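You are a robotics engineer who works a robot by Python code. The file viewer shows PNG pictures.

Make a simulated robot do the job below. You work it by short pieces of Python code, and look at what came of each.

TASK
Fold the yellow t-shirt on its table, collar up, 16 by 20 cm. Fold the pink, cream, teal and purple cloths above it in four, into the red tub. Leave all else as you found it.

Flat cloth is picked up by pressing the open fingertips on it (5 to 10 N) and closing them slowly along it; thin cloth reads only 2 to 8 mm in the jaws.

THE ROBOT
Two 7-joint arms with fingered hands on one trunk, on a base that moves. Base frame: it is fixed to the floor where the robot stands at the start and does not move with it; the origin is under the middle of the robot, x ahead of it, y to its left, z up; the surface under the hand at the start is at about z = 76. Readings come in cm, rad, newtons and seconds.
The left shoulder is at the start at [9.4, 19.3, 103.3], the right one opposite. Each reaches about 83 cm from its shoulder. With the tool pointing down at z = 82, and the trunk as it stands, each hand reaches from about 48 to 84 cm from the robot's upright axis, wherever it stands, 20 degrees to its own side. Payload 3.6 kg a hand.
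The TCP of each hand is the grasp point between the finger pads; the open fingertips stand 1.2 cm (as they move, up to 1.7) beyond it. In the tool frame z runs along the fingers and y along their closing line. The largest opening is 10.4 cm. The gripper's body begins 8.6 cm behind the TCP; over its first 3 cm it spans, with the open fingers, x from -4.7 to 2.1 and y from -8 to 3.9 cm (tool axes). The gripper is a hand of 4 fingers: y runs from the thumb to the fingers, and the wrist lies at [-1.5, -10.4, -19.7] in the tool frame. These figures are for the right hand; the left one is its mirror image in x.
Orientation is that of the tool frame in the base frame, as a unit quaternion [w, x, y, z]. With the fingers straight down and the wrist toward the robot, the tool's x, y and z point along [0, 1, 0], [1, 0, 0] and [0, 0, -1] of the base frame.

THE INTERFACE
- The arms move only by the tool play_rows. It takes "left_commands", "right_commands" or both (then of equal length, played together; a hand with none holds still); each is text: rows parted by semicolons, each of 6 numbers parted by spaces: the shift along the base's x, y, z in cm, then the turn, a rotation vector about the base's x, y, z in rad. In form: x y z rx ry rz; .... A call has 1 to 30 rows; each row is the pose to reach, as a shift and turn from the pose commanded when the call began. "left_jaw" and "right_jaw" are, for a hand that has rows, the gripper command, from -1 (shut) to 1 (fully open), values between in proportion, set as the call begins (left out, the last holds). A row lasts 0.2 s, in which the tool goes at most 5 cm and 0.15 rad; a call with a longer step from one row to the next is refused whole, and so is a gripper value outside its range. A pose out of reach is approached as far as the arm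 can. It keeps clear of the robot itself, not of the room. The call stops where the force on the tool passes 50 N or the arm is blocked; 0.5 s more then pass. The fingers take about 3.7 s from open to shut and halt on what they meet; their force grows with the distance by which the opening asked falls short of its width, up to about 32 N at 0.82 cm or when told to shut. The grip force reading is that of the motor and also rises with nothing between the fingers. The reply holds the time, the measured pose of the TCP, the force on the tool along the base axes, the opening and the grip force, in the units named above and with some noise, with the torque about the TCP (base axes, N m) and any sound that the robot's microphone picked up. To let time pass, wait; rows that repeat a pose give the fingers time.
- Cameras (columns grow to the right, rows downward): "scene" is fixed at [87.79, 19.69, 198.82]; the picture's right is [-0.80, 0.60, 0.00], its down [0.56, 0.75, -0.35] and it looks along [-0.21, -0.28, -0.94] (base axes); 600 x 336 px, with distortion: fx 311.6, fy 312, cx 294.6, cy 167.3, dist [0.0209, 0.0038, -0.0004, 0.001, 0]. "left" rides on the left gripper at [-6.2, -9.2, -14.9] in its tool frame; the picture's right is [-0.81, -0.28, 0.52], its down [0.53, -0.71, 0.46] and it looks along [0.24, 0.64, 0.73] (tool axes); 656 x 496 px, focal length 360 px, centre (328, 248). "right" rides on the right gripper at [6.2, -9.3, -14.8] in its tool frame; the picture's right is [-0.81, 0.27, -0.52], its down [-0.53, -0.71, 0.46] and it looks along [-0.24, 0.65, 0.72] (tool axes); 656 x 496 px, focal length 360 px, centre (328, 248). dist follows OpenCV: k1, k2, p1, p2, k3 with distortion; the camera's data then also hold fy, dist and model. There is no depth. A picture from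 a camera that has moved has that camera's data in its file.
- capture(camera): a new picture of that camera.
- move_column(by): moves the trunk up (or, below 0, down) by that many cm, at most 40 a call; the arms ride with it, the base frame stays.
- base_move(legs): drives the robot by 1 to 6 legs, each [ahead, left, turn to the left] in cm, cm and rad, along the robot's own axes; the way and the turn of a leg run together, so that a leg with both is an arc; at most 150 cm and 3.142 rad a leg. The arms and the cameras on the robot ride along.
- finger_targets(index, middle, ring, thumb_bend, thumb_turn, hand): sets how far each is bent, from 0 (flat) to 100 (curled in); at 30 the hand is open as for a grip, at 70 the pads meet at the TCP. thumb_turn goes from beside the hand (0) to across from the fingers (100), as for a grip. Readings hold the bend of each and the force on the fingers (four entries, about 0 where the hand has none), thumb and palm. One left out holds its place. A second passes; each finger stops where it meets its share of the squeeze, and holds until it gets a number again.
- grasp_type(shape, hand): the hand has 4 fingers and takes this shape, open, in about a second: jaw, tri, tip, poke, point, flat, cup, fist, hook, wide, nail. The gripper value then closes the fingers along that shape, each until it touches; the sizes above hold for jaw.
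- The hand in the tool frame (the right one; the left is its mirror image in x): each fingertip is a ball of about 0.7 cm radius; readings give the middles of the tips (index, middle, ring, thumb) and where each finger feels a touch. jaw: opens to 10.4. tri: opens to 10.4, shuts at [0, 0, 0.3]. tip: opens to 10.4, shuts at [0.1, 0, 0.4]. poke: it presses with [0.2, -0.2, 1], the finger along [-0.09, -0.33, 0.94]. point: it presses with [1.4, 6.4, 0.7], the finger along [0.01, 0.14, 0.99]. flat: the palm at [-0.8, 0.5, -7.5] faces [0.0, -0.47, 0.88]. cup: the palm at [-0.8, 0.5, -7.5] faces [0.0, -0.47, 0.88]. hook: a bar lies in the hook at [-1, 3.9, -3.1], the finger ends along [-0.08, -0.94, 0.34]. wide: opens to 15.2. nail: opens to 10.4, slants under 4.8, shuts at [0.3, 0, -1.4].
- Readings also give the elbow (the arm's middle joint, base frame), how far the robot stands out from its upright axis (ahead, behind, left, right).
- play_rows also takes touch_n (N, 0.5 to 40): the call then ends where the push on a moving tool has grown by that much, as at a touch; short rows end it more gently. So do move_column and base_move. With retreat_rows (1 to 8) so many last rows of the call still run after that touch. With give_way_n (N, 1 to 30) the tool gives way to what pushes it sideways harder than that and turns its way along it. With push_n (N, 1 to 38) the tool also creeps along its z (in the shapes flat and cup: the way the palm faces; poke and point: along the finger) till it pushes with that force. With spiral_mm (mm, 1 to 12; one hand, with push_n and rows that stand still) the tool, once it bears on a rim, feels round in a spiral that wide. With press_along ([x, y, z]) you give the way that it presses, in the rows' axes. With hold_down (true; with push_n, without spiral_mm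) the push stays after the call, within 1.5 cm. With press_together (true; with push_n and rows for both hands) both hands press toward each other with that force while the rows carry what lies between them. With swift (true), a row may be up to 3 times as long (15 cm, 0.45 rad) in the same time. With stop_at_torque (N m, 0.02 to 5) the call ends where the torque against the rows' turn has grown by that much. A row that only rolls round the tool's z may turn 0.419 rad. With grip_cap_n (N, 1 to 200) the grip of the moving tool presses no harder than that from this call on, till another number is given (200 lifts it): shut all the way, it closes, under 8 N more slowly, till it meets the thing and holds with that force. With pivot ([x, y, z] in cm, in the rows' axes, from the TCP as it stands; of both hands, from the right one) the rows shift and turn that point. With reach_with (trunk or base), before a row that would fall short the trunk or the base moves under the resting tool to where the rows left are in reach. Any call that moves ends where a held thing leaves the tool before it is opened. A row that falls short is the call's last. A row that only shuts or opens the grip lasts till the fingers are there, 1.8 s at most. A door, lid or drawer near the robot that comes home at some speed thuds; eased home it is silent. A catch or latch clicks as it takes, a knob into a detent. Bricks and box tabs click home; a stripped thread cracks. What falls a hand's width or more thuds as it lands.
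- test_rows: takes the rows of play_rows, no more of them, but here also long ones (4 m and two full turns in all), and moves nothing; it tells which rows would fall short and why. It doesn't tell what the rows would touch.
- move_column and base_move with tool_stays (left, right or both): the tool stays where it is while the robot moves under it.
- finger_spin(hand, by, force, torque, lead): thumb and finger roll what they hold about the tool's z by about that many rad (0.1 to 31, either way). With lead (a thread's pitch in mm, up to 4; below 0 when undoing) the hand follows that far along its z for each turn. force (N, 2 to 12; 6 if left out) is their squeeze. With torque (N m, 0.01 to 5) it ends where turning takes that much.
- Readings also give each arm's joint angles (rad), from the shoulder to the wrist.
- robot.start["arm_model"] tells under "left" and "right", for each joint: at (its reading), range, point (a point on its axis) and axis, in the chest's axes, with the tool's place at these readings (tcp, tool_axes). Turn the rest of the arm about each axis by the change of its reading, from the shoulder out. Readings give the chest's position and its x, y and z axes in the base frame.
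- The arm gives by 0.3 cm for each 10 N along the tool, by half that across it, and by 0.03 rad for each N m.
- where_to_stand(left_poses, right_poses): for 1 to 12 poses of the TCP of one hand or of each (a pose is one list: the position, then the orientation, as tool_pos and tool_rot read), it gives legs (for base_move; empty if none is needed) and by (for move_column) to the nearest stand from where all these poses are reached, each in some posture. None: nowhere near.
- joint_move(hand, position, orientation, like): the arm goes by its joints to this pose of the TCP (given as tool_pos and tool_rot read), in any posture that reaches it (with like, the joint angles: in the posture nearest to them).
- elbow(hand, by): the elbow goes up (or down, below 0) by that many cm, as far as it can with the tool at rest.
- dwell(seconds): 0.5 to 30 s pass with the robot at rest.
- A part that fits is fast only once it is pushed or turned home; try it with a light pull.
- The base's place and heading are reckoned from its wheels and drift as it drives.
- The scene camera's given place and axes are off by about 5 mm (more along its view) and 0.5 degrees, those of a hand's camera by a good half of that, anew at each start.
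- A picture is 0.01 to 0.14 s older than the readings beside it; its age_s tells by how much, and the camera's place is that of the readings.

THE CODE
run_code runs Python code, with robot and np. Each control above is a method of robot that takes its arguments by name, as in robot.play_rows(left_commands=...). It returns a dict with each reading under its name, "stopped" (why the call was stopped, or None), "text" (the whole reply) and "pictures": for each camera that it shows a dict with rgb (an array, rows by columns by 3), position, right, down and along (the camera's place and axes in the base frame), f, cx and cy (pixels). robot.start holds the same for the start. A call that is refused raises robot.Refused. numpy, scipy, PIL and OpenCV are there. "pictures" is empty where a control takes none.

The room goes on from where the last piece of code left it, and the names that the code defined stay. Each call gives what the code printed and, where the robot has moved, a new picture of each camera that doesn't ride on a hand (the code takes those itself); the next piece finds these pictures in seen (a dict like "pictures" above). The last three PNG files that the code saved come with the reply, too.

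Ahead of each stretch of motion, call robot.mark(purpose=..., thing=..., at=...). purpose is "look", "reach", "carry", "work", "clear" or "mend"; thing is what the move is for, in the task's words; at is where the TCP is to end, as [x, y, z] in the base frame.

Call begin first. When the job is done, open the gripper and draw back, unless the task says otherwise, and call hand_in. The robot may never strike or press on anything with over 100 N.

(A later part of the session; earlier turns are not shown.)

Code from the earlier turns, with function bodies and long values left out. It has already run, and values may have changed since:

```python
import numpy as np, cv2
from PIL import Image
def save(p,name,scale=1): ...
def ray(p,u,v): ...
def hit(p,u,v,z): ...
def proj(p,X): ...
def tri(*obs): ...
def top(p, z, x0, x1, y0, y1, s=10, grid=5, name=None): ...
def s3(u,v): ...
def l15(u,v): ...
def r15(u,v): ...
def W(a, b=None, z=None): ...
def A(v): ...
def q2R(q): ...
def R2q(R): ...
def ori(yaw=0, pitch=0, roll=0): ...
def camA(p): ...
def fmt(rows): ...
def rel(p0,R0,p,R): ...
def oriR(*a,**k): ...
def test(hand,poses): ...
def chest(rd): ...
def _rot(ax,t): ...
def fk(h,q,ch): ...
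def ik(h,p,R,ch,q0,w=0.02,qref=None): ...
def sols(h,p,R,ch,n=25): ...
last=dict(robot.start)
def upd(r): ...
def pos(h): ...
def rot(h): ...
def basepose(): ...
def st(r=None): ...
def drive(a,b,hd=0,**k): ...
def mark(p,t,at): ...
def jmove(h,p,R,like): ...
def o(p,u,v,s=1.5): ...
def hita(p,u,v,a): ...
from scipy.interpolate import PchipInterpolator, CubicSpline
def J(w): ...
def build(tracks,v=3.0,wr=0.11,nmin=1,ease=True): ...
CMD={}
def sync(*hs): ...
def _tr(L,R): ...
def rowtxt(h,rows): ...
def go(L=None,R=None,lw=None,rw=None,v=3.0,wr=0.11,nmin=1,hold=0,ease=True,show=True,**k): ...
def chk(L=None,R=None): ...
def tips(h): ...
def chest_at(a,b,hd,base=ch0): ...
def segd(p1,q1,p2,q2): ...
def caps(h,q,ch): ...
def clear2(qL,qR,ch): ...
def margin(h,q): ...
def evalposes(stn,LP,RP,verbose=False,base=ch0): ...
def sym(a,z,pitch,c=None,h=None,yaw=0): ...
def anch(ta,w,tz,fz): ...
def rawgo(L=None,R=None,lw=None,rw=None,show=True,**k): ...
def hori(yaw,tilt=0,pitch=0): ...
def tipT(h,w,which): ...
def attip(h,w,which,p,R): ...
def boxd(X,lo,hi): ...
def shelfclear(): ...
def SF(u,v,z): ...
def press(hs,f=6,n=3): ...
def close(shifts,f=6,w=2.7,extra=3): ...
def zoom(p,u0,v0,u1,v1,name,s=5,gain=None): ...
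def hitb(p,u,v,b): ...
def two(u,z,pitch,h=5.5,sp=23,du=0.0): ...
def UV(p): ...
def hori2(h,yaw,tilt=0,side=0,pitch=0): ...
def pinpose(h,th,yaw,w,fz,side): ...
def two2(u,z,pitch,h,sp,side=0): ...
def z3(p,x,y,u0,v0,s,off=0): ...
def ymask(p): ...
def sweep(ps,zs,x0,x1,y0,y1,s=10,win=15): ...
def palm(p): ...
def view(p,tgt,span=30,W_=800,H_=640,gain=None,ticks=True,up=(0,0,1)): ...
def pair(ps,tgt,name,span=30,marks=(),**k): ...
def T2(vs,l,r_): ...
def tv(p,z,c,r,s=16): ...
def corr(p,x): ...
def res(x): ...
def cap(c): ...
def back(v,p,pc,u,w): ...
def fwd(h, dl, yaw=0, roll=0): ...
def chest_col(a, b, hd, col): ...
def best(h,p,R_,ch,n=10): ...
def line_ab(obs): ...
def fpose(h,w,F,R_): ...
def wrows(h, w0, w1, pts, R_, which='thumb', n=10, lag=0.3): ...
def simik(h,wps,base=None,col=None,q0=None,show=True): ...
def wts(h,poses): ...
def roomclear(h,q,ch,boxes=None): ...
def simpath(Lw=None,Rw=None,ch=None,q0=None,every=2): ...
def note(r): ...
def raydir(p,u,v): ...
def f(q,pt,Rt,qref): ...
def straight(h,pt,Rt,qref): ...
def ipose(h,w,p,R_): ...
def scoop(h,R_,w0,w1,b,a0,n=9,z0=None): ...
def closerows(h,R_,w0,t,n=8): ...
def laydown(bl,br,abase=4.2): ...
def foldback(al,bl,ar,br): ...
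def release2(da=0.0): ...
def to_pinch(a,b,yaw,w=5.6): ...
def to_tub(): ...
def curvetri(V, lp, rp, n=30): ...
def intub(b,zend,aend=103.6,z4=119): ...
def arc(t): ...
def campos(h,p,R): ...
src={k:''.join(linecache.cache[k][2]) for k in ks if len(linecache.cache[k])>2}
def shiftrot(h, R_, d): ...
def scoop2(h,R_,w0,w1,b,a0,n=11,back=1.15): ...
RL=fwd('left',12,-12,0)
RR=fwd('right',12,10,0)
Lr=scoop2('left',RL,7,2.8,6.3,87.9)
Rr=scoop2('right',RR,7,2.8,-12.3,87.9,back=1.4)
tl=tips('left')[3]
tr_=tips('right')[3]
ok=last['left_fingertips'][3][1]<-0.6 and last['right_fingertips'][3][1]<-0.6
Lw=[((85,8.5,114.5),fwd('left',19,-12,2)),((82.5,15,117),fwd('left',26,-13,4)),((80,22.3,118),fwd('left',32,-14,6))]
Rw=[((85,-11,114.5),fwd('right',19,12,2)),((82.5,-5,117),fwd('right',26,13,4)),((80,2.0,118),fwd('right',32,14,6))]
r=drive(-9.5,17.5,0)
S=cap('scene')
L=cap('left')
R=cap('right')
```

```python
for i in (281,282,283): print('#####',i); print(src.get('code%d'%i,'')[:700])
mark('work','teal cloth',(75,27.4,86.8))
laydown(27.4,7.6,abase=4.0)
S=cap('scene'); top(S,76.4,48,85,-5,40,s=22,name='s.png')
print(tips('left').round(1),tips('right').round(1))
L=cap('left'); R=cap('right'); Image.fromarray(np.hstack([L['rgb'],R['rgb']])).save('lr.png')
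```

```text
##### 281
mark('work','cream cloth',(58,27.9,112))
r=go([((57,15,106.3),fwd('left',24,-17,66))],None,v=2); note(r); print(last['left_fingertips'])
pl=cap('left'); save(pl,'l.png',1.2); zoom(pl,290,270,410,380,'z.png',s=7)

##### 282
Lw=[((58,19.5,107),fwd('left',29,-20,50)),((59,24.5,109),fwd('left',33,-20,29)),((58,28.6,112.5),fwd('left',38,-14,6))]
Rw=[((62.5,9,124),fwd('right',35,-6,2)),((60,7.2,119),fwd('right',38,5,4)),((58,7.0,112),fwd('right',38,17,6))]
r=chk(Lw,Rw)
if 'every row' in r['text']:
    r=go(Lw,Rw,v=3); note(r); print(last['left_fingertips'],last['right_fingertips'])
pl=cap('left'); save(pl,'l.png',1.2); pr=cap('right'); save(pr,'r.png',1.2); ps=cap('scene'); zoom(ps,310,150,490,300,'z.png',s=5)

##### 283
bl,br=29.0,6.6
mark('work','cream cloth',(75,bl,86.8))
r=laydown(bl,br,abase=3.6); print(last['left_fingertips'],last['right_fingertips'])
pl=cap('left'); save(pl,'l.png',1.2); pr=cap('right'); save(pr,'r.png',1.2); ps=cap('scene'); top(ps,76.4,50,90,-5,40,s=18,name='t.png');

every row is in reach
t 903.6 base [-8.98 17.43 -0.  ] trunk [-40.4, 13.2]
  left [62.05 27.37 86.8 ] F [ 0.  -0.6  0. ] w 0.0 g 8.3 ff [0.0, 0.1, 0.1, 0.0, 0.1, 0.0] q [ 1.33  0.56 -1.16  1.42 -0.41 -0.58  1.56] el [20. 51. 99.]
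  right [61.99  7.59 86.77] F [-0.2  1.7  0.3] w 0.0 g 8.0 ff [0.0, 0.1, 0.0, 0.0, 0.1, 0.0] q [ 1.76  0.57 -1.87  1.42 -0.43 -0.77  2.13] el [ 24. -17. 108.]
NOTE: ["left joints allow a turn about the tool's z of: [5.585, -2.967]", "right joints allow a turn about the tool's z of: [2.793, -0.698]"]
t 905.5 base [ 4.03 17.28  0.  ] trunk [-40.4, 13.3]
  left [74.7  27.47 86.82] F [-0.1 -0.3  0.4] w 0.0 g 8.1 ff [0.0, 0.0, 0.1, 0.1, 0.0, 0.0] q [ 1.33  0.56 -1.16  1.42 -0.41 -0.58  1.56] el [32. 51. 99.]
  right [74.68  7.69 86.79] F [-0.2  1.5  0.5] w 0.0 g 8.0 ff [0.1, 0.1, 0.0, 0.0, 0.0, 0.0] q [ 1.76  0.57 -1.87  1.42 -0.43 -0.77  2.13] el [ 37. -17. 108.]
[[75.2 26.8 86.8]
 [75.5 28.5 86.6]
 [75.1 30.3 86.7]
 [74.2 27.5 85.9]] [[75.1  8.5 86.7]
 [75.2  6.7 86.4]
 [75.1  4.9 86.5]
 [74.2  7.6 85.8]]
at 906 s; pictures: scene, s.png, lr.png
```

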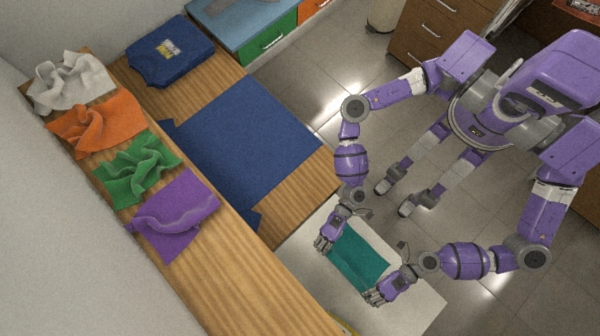

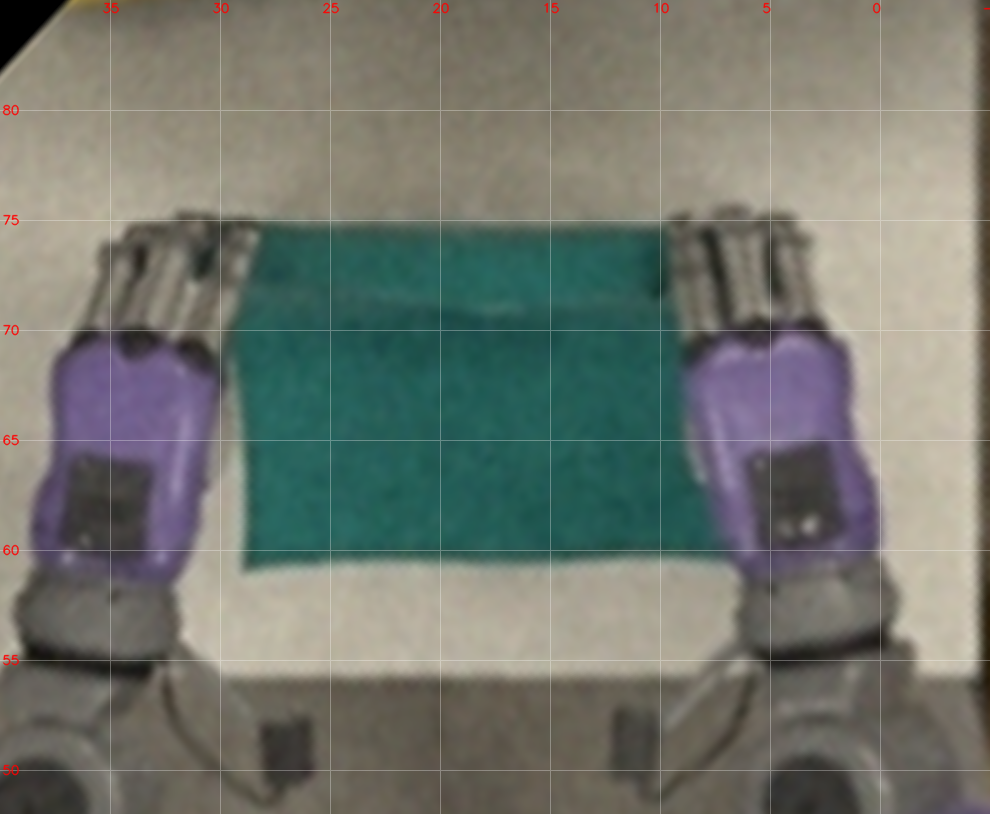

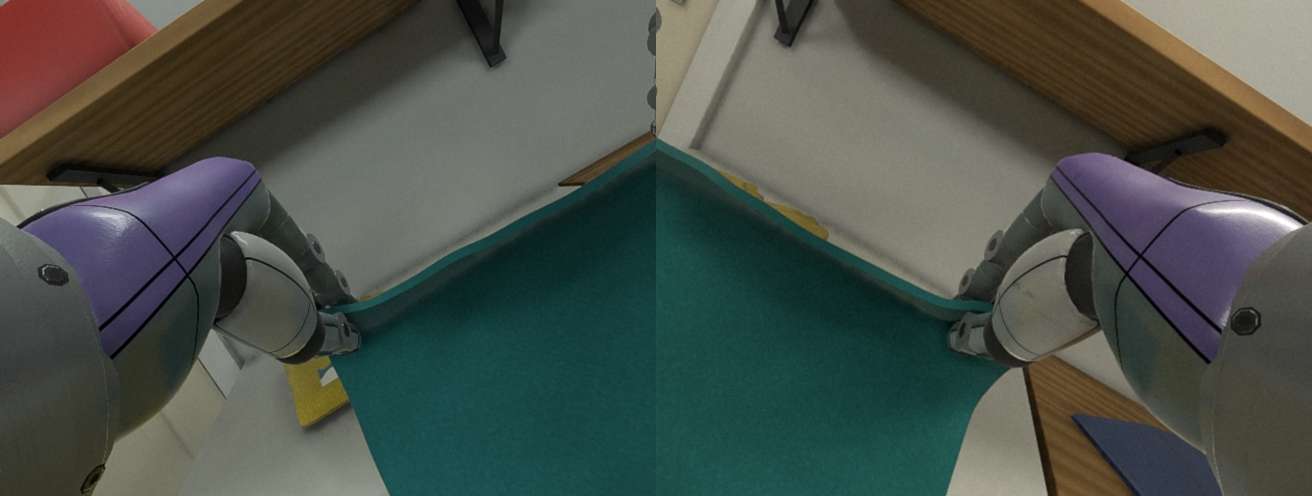

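```python
top(S,87.0,66,82,-2,38,s=30,grid=2,name='s.png')
a=view(L,tips('left')[3],span=9,W_=800,H_=560); b=view(R,tips('right')[3],span=9,W_=800,H_=560); Image.fromarray(np.hstack([a['rgb'],b['rgb']])).save('p.png'); V=[a,b]
# side edges on the table, seen by the hand cameras
print(hit(L,388,494,76.3).round(1),hit(R,950-656,494,76.3).round(1))
```

```text
[74.8 30.2 76.3] [75.8  3.2 76.3]
at 906 s; pictures: s.png, p.png
```

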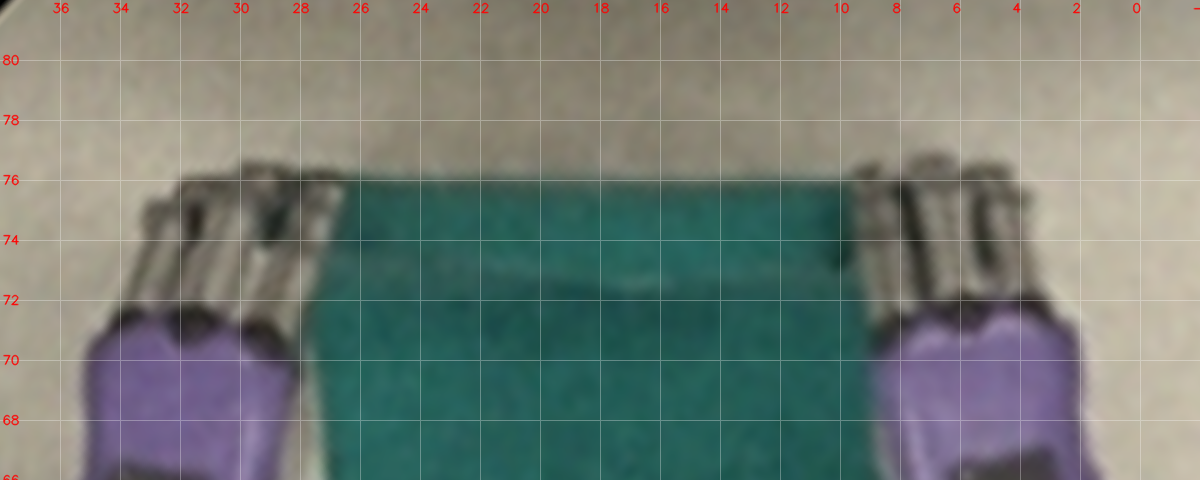

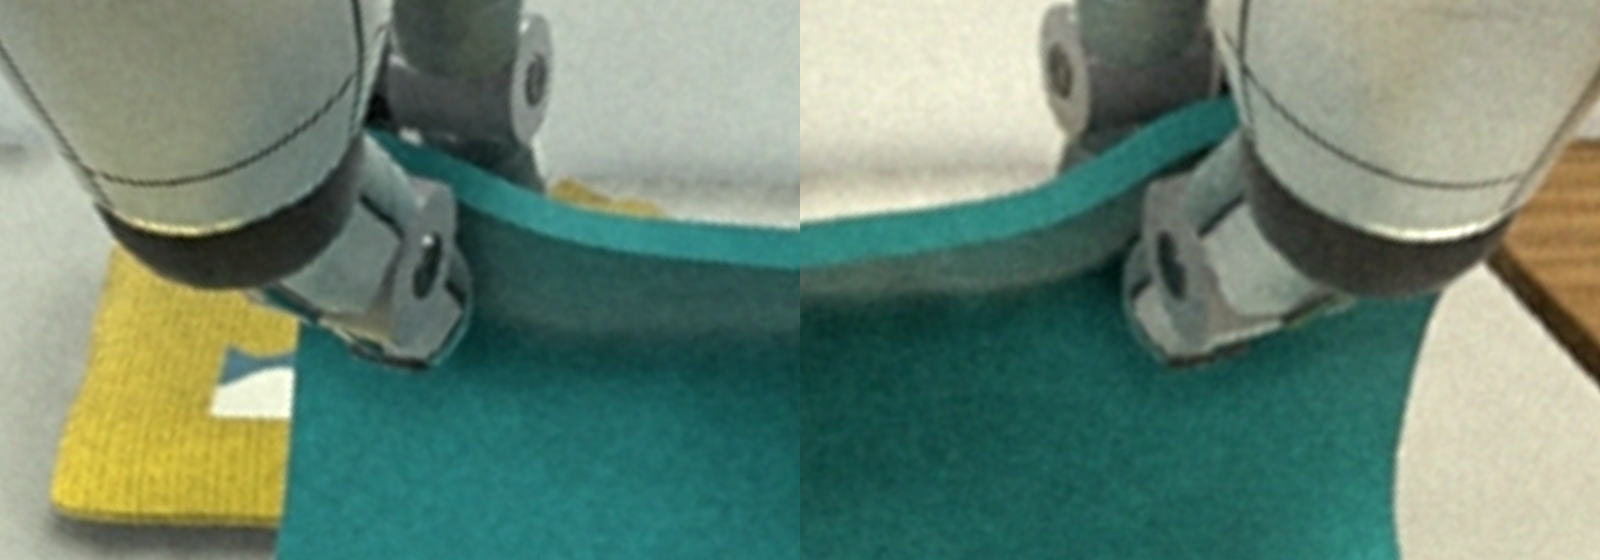

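```python
for a_ in (74.8,75.3): print(hita(V[0],297,330,a_).round(1),hita(V[0],285,500,a_).round(1),hita(V[1],1432-800,305,a_).round(1),hita(V[1],1395-800,480,a_).round(1))
print(hit(V[0],600,238,87.6).round(1),hit(V[1],150,222,87.6).round(1))
```

```text
[74.8 28.9 85. ] [74.8 29.1 82.7] [74.8  4.7 85.1] [74.8  5.1 82.8]
[75.3 29.  84.8] [75.3 29.2 82.4] [75.3  4.6 84.9] [75.3  4.9 82.5]
[71.  25.2 87.6] [71.4 10.4 87.6]
at 906 s; pictures: none, as the robot has not moved
```

```python
mark('work','teal cloth',(60.8,27.0,78.5))
r=foldback(60.8,26.95,61.3,7.05)
pl=cap('left'); pr=cap('right'); Image.fromarray(np.hstack([pl['rgb'],pr['rgb']])).save('lr.png'); ps=cap('scene'); top(ps,76.8,50,80,-2,38,s=22,name='t.png');
```

```text
every row is in reach
t 908.2 base [ 4.06 17.28  0.  ] trunk [-40.4, 13.3]
  left [60.91 26.88 78.46] F [ 0.2 -1.1  0.9] w 0.0 g 7.7 ff [0.0, 0.0, 0.1, 0.1, 0.1, 0.0] q [ 1.04  0.7  -1.21  1.79 -0.54 -0.83  1.58] el [25. 54. 96.]
  right [61.4   7.05 78.49] F [-0.2  1.8  0.6] w 0.0 g 8.7 ff [0.1, 0.0, 0.0, 0.1, 0.0, 0.1] q [ 1.61  0.7  -1.96  1.78 -0.5  -1.05  2.08] el [ 33. -20. 105.]
NOTE: ["left joints allow a turn about the tool's z of: [5.585, -3.316]", "right joints allow a turn about the tool's z of: [3.316, -5.585]"]
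at 908 s; pictures: scene, lr.png, t.png
```

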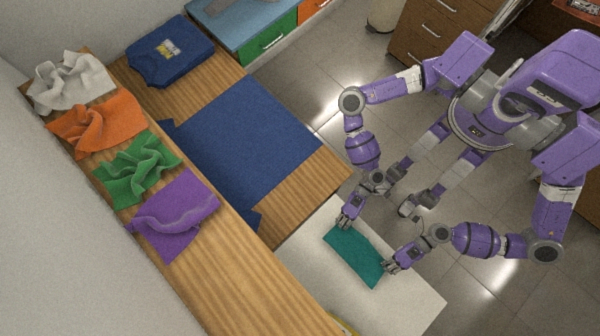

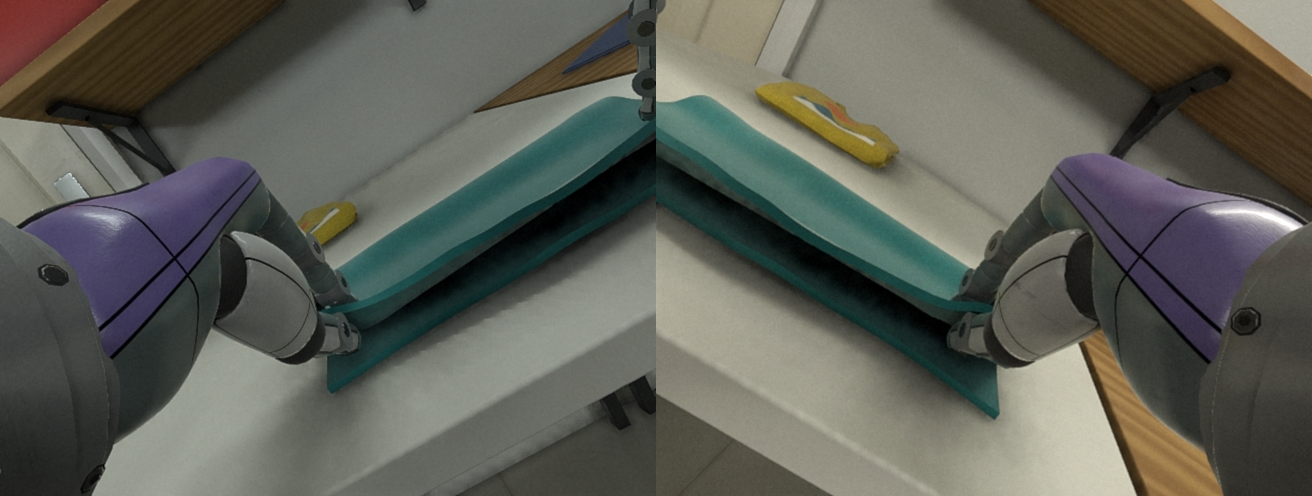

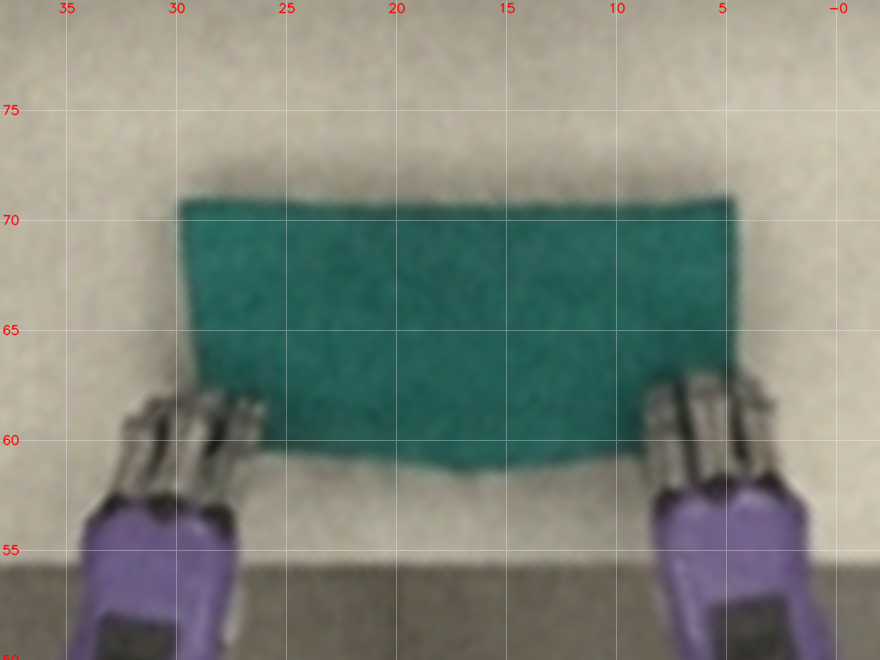

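```python
print(hit(pl,332,393,76.1).round(1),hit(pr,995-656,418,76.1).round(1))
mark('clear','teal cloth',(58.3,31,79.4))
r=release2(0); note(r)
pl=cap('left'); pr=cap('right'); Image.fromarray(np.hstack([pl['rgb'],pr['rgb']])).save('lr.png'); ps=cap('scene'); top(ps,76.8,50,80,-2,38,s=22,name='t.png');
```

```text
[58.8 28.7 76.1] [58.4  4.1 76.1]
t 911.8 base [ 4.06 17.28  0.  ] trunk [-40.4, 13.3]
  left [59.42 31.   79.31] F [-0.6  0.2  0.4] w 2.81 g 0.1 ff [0.0, 0.0, 0.1, 0.1, 0.0, 0.0] q [ 1.01  0.84 -1.19  1.88 -0.54 -0.8   1.62] el [23. 58. 98.]
  right [59.91  3.06 79.36] F [-0.2  0.6  0.7] w 3.07 g 0.0 ff [0.0, 0.0, 0.1, 0.0, 0.1, 0.0] q [ 1.62  0.84 -1.97  1.86 -0.55 -1.01  2.1 ] el [ 31. -23. 106.]
NOTE: ["left joints allow a turn about the tool's z of: [5.411, -3.491]", "right joints allow a turn about the tool's z of: [2.618, -1.047]"]
at 912 s; pictures: scene, lr.png, t.png
```

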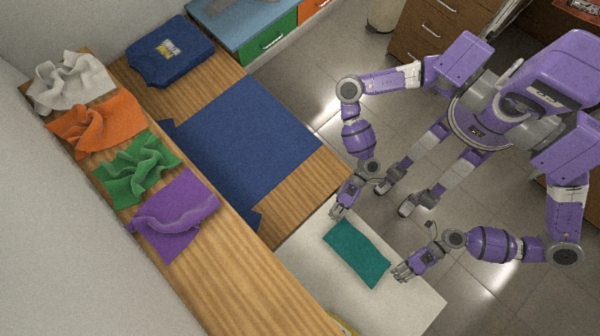

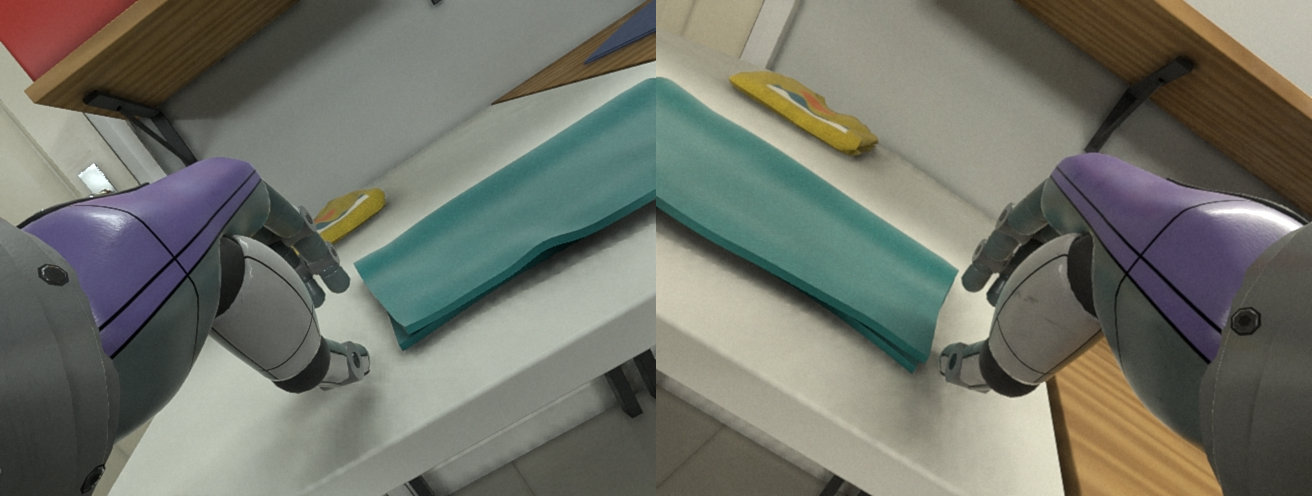

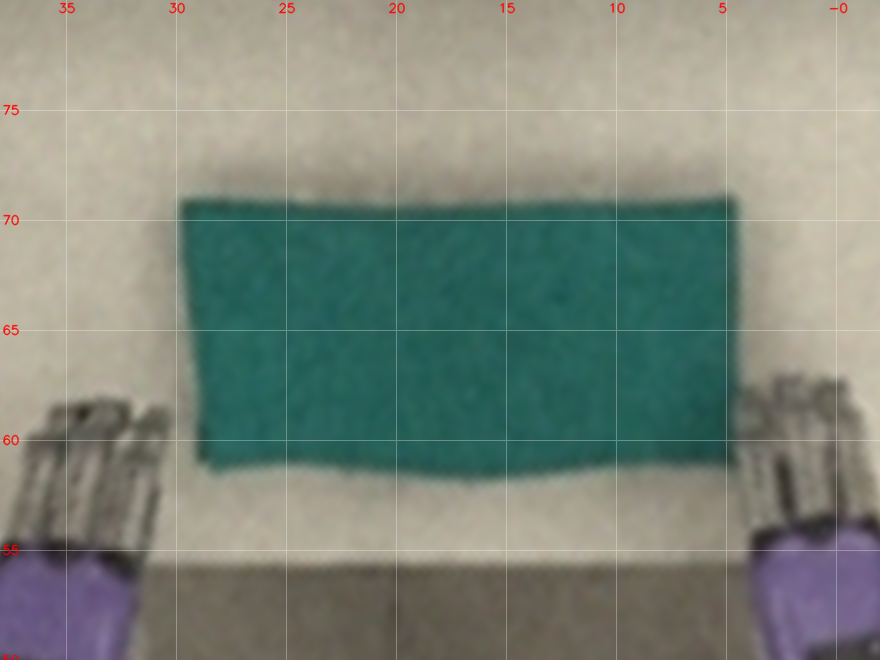

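```python
c0=hit(pr,913-656,374,76.1); print(hit(pl,404,351,76.1).round(1),c0.round(1))
mark('reach','teal cloth',(63.85,16.95,78.6))
r=to_pinch(63.85,16.95,-90,w=4.5); print(tips('left').round(1))
pl=cap('left'); pr=cap('right'); Image.fromarray(np.hstack([pl['rgb'],pr['rgb']])).save('lr.png')
```

```text
[58.5 28.9 76.1] [57.8  4.3 76.1]
NOTE: ["left joints allow a turn about the tool's z of: [0.698, -2.443]", "right joints allow a turn about the tool's z of: [2.094, -5.236]"]
left [66. 32. 85.] [ 1.48  0.89 -1.43  1.99  0.23 -0.83  0.98] 0.0 0.0 (7.5, 'white', 3)
left [64. 23. 84.] [ 1.82  0.69 -1.71  1.77  1.04 -0.61  0.21] 0.0 0.0 (7.0, 'white', 3)
left [64. 17. 80.] [ 1.72  0.34 -1.56  1.21  1.8  -0.89 -0.89] 0.0 0.0 (2.8, 'white', 3)
left [64. 17. 79.] [ 1.69  0.33 -1.56  1.17  1.8  -0.88 -0.93] 0.0 0.0 (1.1, 'white', 3)
every row is in reach
t 917.7 base [10.5  20.72 -0.  ] trunk [-40.3, 13.3]
  left [63.87 16.95 78.65] F [-0.2  0.8  0. ] w 4.17 g 0.1 ff [0.0, 0.0, 0.0, 0.0, 0.1, 0.1] q [ 1.74  0.32 -1.67  1.17  1.9  -0.82 -0.95] el [ 46.  47. 107.]
  right [61.27  5.41 82.98] F [-0.1  0.5  0.5] w 3.07 g 0.1 ff [0.1, 0.1, 0.0, 0.0, 0.0, 0.0] q [ 1.64  1.   -2.02  2.09 -0.66 -1.05  2.06] el [ 34. -23. 108.]
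NOTE: ["left joints allow a turn about the tool's z of: [0.698, -0.349]"]
[[63.3 13.9 78.3]
 [65.  14.  78.3]
 [66.6 14.  78.6]
 [63.9 19.9 78.4]]
at 918 s; pictures: scene, lr.png
```

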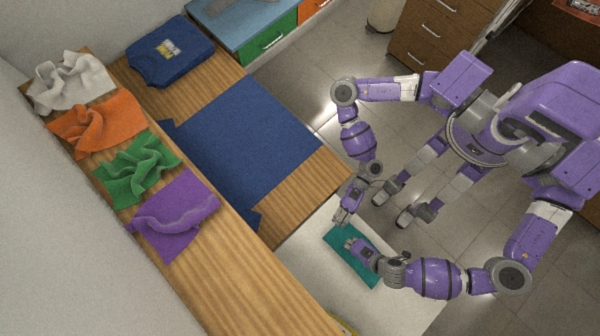

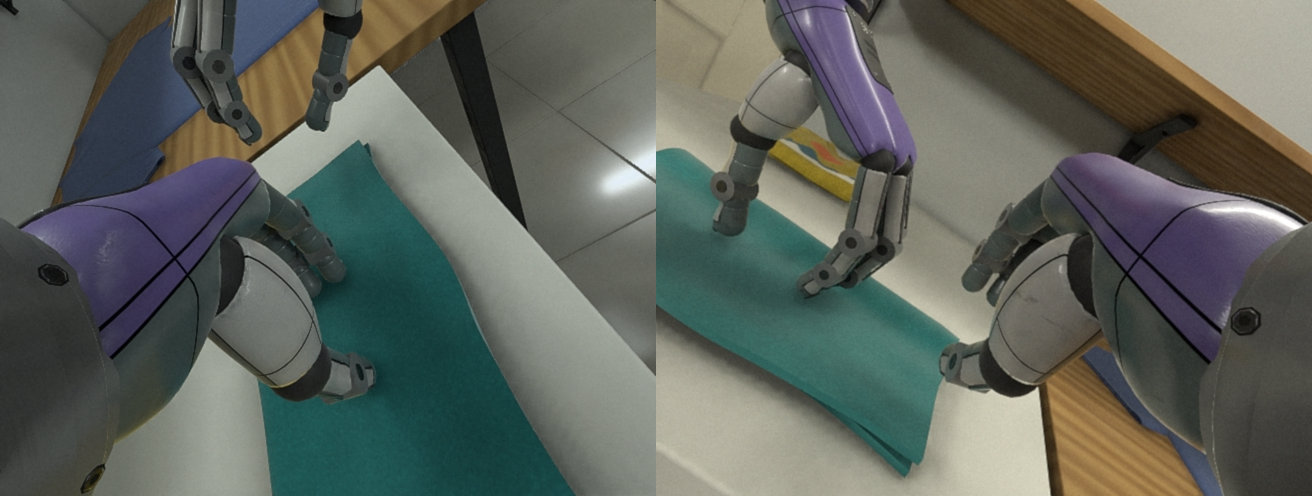

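```python
c=hit(pr,906-656,476,76.1); print('corner',c.round(1),'left cam lower corner',hit(pl,368,143,76.6).round(1),'upper',hit(pl,359,140,77.3).round(1))
for uv in ((440,250),(478,330),(540,440),(574,494)): print('open edge',hit(pl,*uv,77.3).round(1))
for uv in ((260,400),(270,490),(293,190)): print('fold',hit(pl,*uv,77.3).round(1))
ps=cap('scene'); top(ps,76.8,50,80,-2,38,s=22,name='t.png');
```

```text
corner [57.8  4.1 76.1] left cam lower corner [57.7  4.5 76.6] upper [58.1  4.5 77.3]
open edge [57.6 15.9 77.3]
open edge [58.1 20.4 77.3]
open edge [58.4 24.9 77.3]
open edge [58.3 26.6 77.3]
fold [70.2 18.3 77.3]
fold [70.5 22.6 77.3]
fold [64.2  4.7 77.3]
at 918 s; pictures: t.png
```

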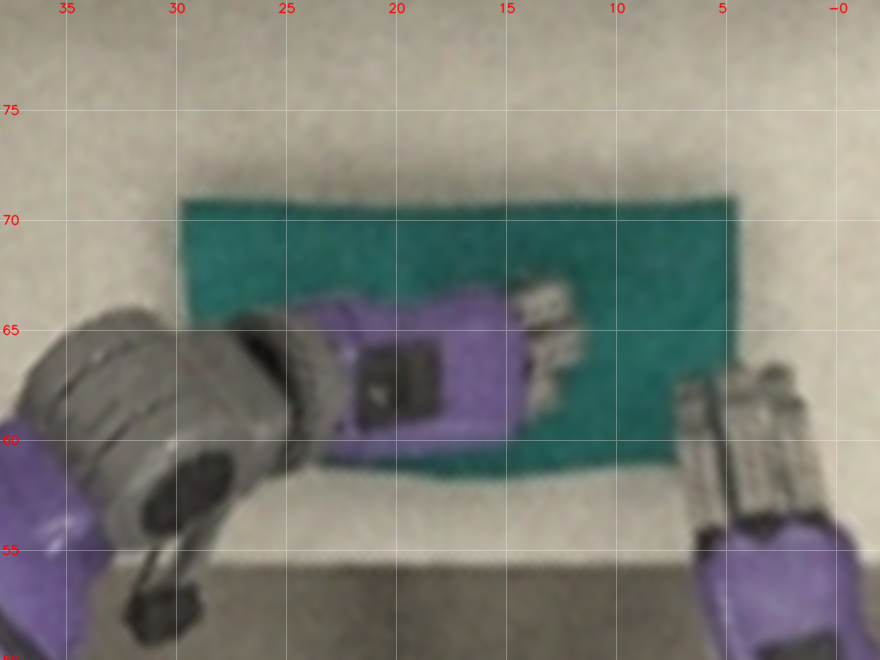

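```python
P=np.array((63.45,17.0,77.9))
mark('work','teal cloth',(P[0]+0.5,P[1]+1.5,92))
r=go([(P,CMD['left'][1])],None,v=0.6,show=False,ease=False)
r=press(['left'],8.5); st(r)
p,R=CMD['left']
r=rawgo([(p,R)]*8,None,lw=0.6,push_n=8.5,grip_cap_n=13); print(last['left_fingertips'])
pl=cap('left'); pr=cap('right'); Image.fromarray(np.hstack([pl['rgb'],pr['rgb']])).save('lr.png')
```

```text
t 919.4 base [10.5  20.73 -0.  ] trunk [-40.3, 13.3]
  left [63.49 16.96 77.69] F [2.  0.7 6.2] w 4.56 g 0.1 ff [0.1, 0.0, 0.0, 0.0, 0.0, 0.0] q [ 1.72  0.33 -1.67  1.18  1.88 -0.8  -0.96] el [ 46.  47. 107.]
  right [61.24  5.42 82.98] F [-0.1  0.6  0.5] w 3.07 g 0.1 ff [0.0, 0.1, 0.0, 0.0, 0.1, 0.0] q [ 1.64  1.   -2.02  2.09 -0.66 -1.05  2.06] el [ 34. -23. 108.]
t 921.9 base [10.5  20.73 -0.  ] trunk [-40.3, 13.3]
  left [63.47 16.95 77.61] F [0.9 1.3 8.6] w 1.17 g 12.9 ff [0.1, 0.0, 0.0, 0.0, 0.1, 0.1] q [ 1.72  0.32 -1.67  1.18  1.88 -0.8  -0.96] el [ 46.  47. 107.]
  right [61.23  5.43 83.  ] F [-0.1  0.5  0.7] w 3.07 g 0.1 ff [0.0, 0.0, 0.0, 0.0, 0.1, 0.1] q [ 1.64  1.   -2.02  2.09 -0.66 -1.05  2.06] el [ 34. -23. 108.]
[[-0.57, 0.97, 0.27], [1.08, 1.25, 0.37], [2.81, 0.85, 0.05], [-0.05, -1.18, 0.21]]
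at 922 s; pictures: scene, lr.png
```

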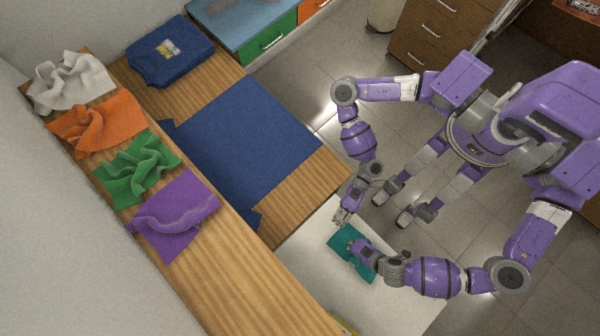

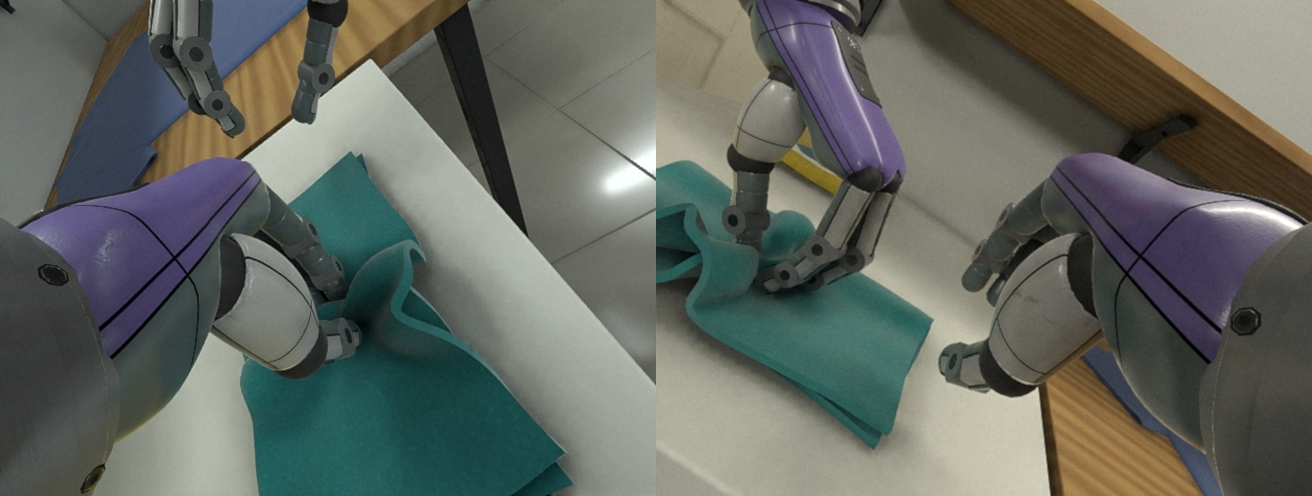

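```python
p,R=CMD['left']
r=go([(p+[0,0.5,6],R),(p+[0.5,1.6,14],hori(-86,0,3))],None,v=2.2); note(r); print(last['left_fingertips'])
pl=cap('left'); pr=cap('right'); Image.fromarray(np.hstack([pl['rgb'],pr['rgb']])).save('lr.png')
```

```text
t 924.2 base [10.5  20.73 -0.  ] trunk [-40.3, 13.3]
  left [63.93 18.63 91.23] F [ 0.3  0.9 -0.9] w 0.48 g 0.8 ff [0.0, 0.0, 0.0, 0.0, 0.0, 0.0] q [ 1.97  0.48 -1.63  1.47  1.84 -0.89 -0.66] el [ 46.  52. 114.]
  right [61.27  5.42 82.98] F [-0.2  0.1  0.8] w 3.07 g 0.0 ff [0.1, 0.1, 0.0, 0.0, 0.1, 0.0] q [ 1.64  1.   -2.02  2.09 -0.66 -1.05  2.06] el [ 34. -23. 108.]
NOTE: ["left joints allow a turn about the tool's z of: [1.396, -3.84]"]
[[-0.54, 1.05, 0.38], [1.09, 1.0, 0.41], [2.79, 0.44, -0.05], [0.04, -1.17, 0.24]]
at 925 s; pictures: scene, lr.png
```

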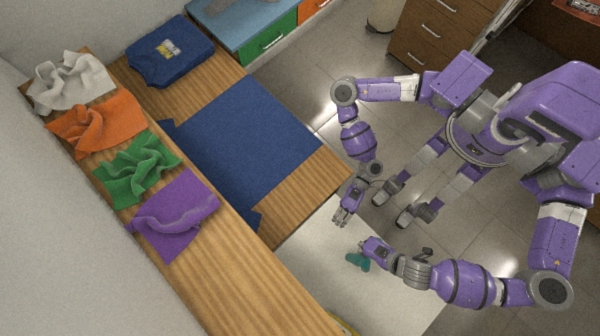

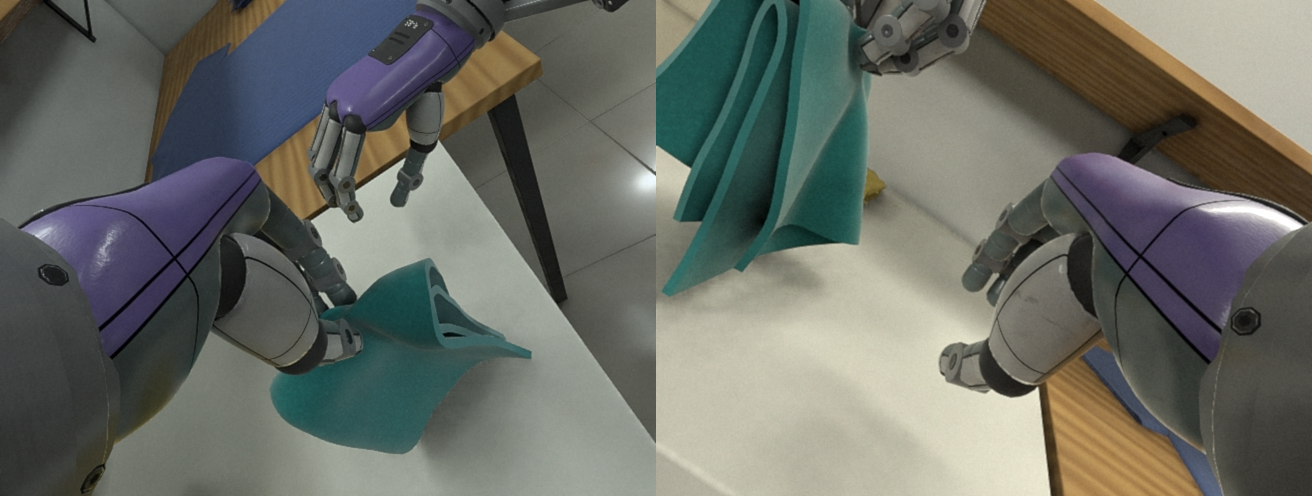

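```python
r=rawgo([CMD['left']]*2,None,lw=0,grip_cap_n=5,show=False); print(last['left_fingertips'],last['left_grip_force'])
mark('carry','teal cloth',(85,41.8,125))
r=to_tub()
pl=cap('left'); pr=cap('right'); Image.fromarray(np.hstack([pl['rgb'],pr['rgb']])).save('lr.png'); V=pair([pl,pr],(84,41,118),'p.png',span=22)
```

```text
[[-0.6, 0.92, 0.37], [1.07, 0.74, 0.5], [2.82, 0.14, 0.0], [0.04, -1.08, 0.38]] 4.7
every row is in reach
NOTE: ["left joints allow a turn about the tool's z of: [2.269, -2.618]", "right joints allow a turn about the tool's z of: [2.443, 0.0]"]
t 933.6 base [23.6  22.27  0.01] trunk [-40.4, 13.2]
  left [ 84.87  41.98 124.55] F [ 0.2  0.7 -0.1] w 0.14 g 5.4 ff [0.1, 0.1, 0.0, 0.1, 0.0, 0.0] q [ 2.58  0.93 -1.58  1.85  1.06 -1.21  1.01] el [ 49.  65. 128.]
  right [ 81.95  12.19 122.97] F [-0.4  0.6  0.7] w 3.07 g 0.0 ff [0.1, 0.0, 0.0, 0.1, 0.0, 0.0] q [ 2.64  1.03 -1.82  2.01  1.03 -0.49  0.93] el [ 47. -22. 127.]
[[-0.59, 0.76, 0.29], [1.22, 0.75, 0.33], [2.74, 0.07, 0.03], [0.33, -1.03, 0.32]]
at 934 s; pictures: scene, lr.png, p.png
```

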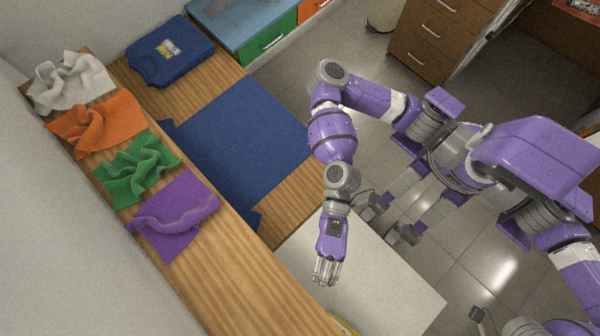

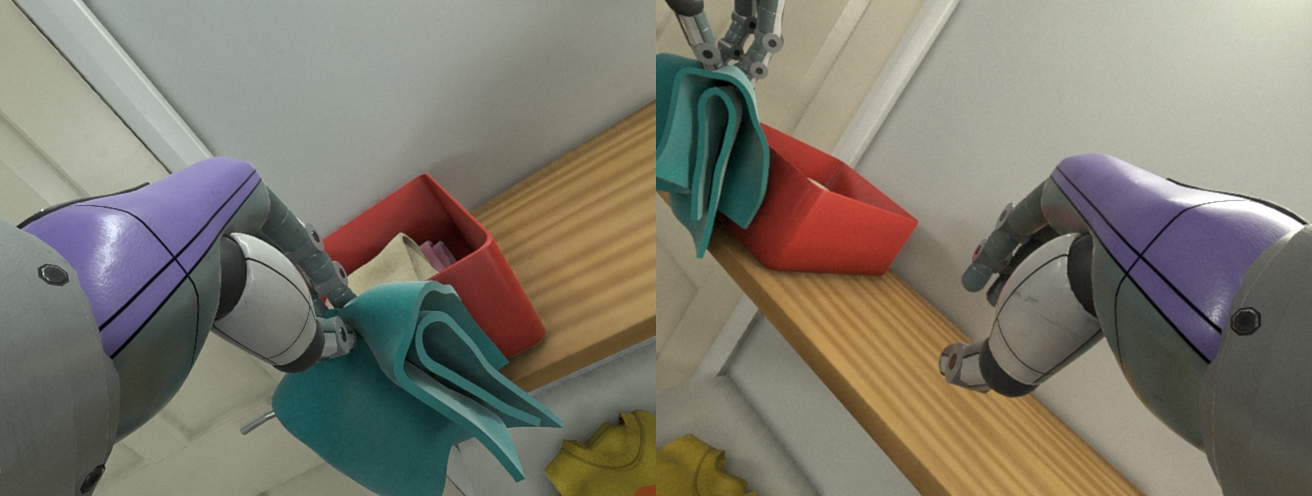

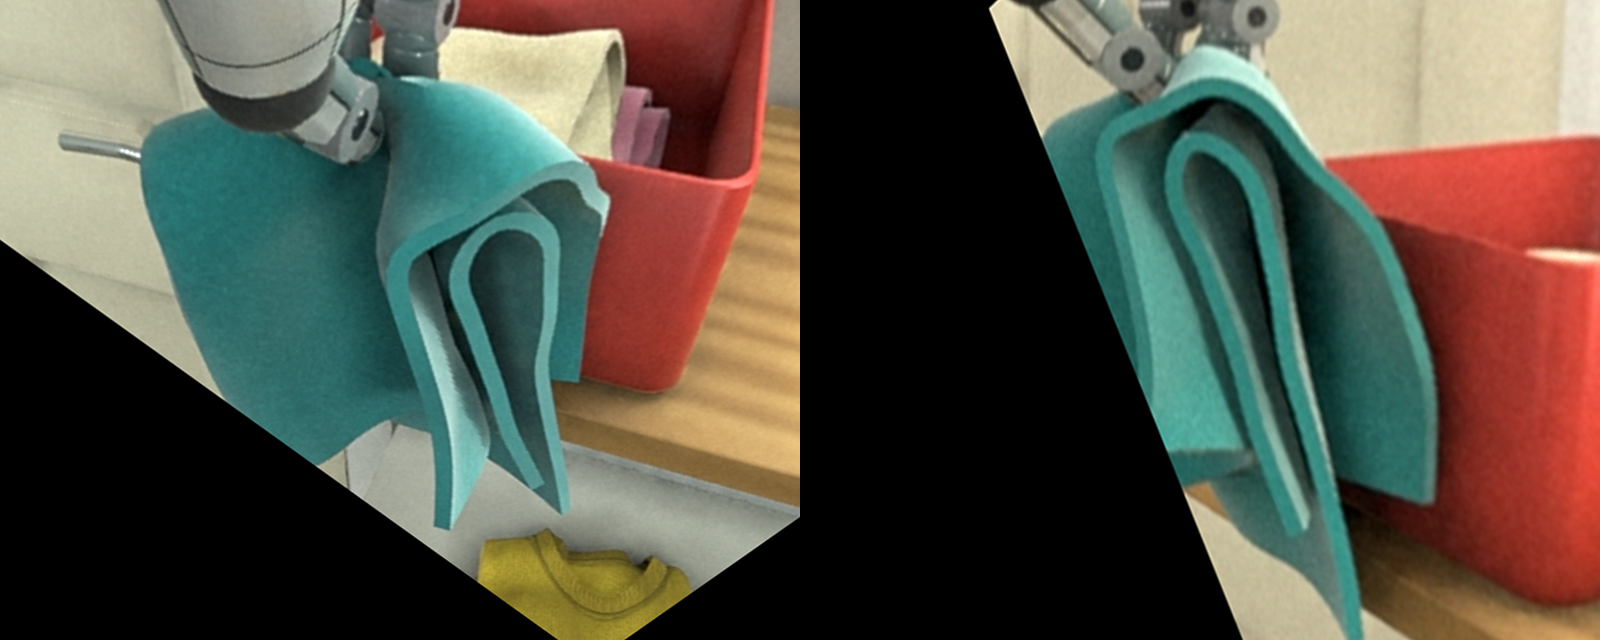

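```python
print('C2',T2(V,(535,487),(1298,530)),'C3',T2(V,(563,512),(1352,638)),'C4',T2(V,(578,380),(1430,503)))
print('ridge out',T2(V,(565,165),(1215,85)),'inner',T2(V,(510,212),(1205,135)))
print('far right rim',tri((pl,426,174),(pr,917-656,222)), 'near right', hit(pl,490,237,120.45).round(1),'far right',hit(pl,426,174,120.45).round(1))
for z in (113,114,115): print('C1',hit(V[0],445,528,z).round(1),'foldend',hit(V[0],320,462,z).round(1))
print(tips('left').round(1))
```

```text
C2 (array([ 83.7,  36.3, 113.3]), [0.47, 0.47]) C3 (array([ 84.8,  35.3, 110.4]), [0.37, 0.37]) C4 (array([ 87.9,  35.9, 113.4]), [0.25, 0.25])
ridge out (array([ 82.2,  37.2, 124.9]), [0.14, 0.14]) inner (array([ 82.4,  38.1, 123.6]), [0.04, 0.04])
far right rim (array([107.4,  32.4, 120.3]), [0.02, 0.02]) near right [ 90.3  32.7 120.4] far right [107.   32.5 120.4]
C1 [ 81.1  38.6 113. ] foldend [ 82.   42.9 113. ]
C1 [ 80.5  38.5 114. ] foldend [ 81.4  42.6 114. ]
C1 [ 80.   38.4 115. ] foldend [ 80.8  42.3 115. ]
[[ 85.7  41.4 124.6]
 [ 85.7  43.2 124.6]
 [ 85.   44.7 124.6]
 [ 84.1  42.3 123.8]]
at 934 s; pictures: none, as the robot has not moved
```

```python
mark('carry','teal cloth',(103.8,42.0,118.4))
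b=42.0
Lw=[((89,b,124.8),hori(0,0,26)),((94,b,124.0),hori(0,0,22)),((98.5,b,123.0),hori(0,0,17)),((102.3,b,121.8),hori(0,0,14))]
r=chk(Lw+[((103.8,b,118.3),hori(0,0,14))],None)
if 'every row' in r['text']:
    r=go(Lw,None,v=2.0); note(r); print(last['left_fingertips'])
pl=cap('left'); pr=cap('right'); save(pl,'l.png',1.4); V=pair([pl,pr],(97,41,120),'p.png',span=24)
```

```text
left hand would fall short: row 5 (row 5: the arm is stretched; short by 2.8 cm and 0.0 rad; no clear posture reaches the last pose from here; it does with the base 10.0 cm ahead and 0.0 to the left; it does with the tool turned by [0.035, -0.262, 0.0] rad about the base axes; with reach_with the robot looks for a place from which the rows are in reach)
at 935 s; pictures: scene, l.png, p.png
```

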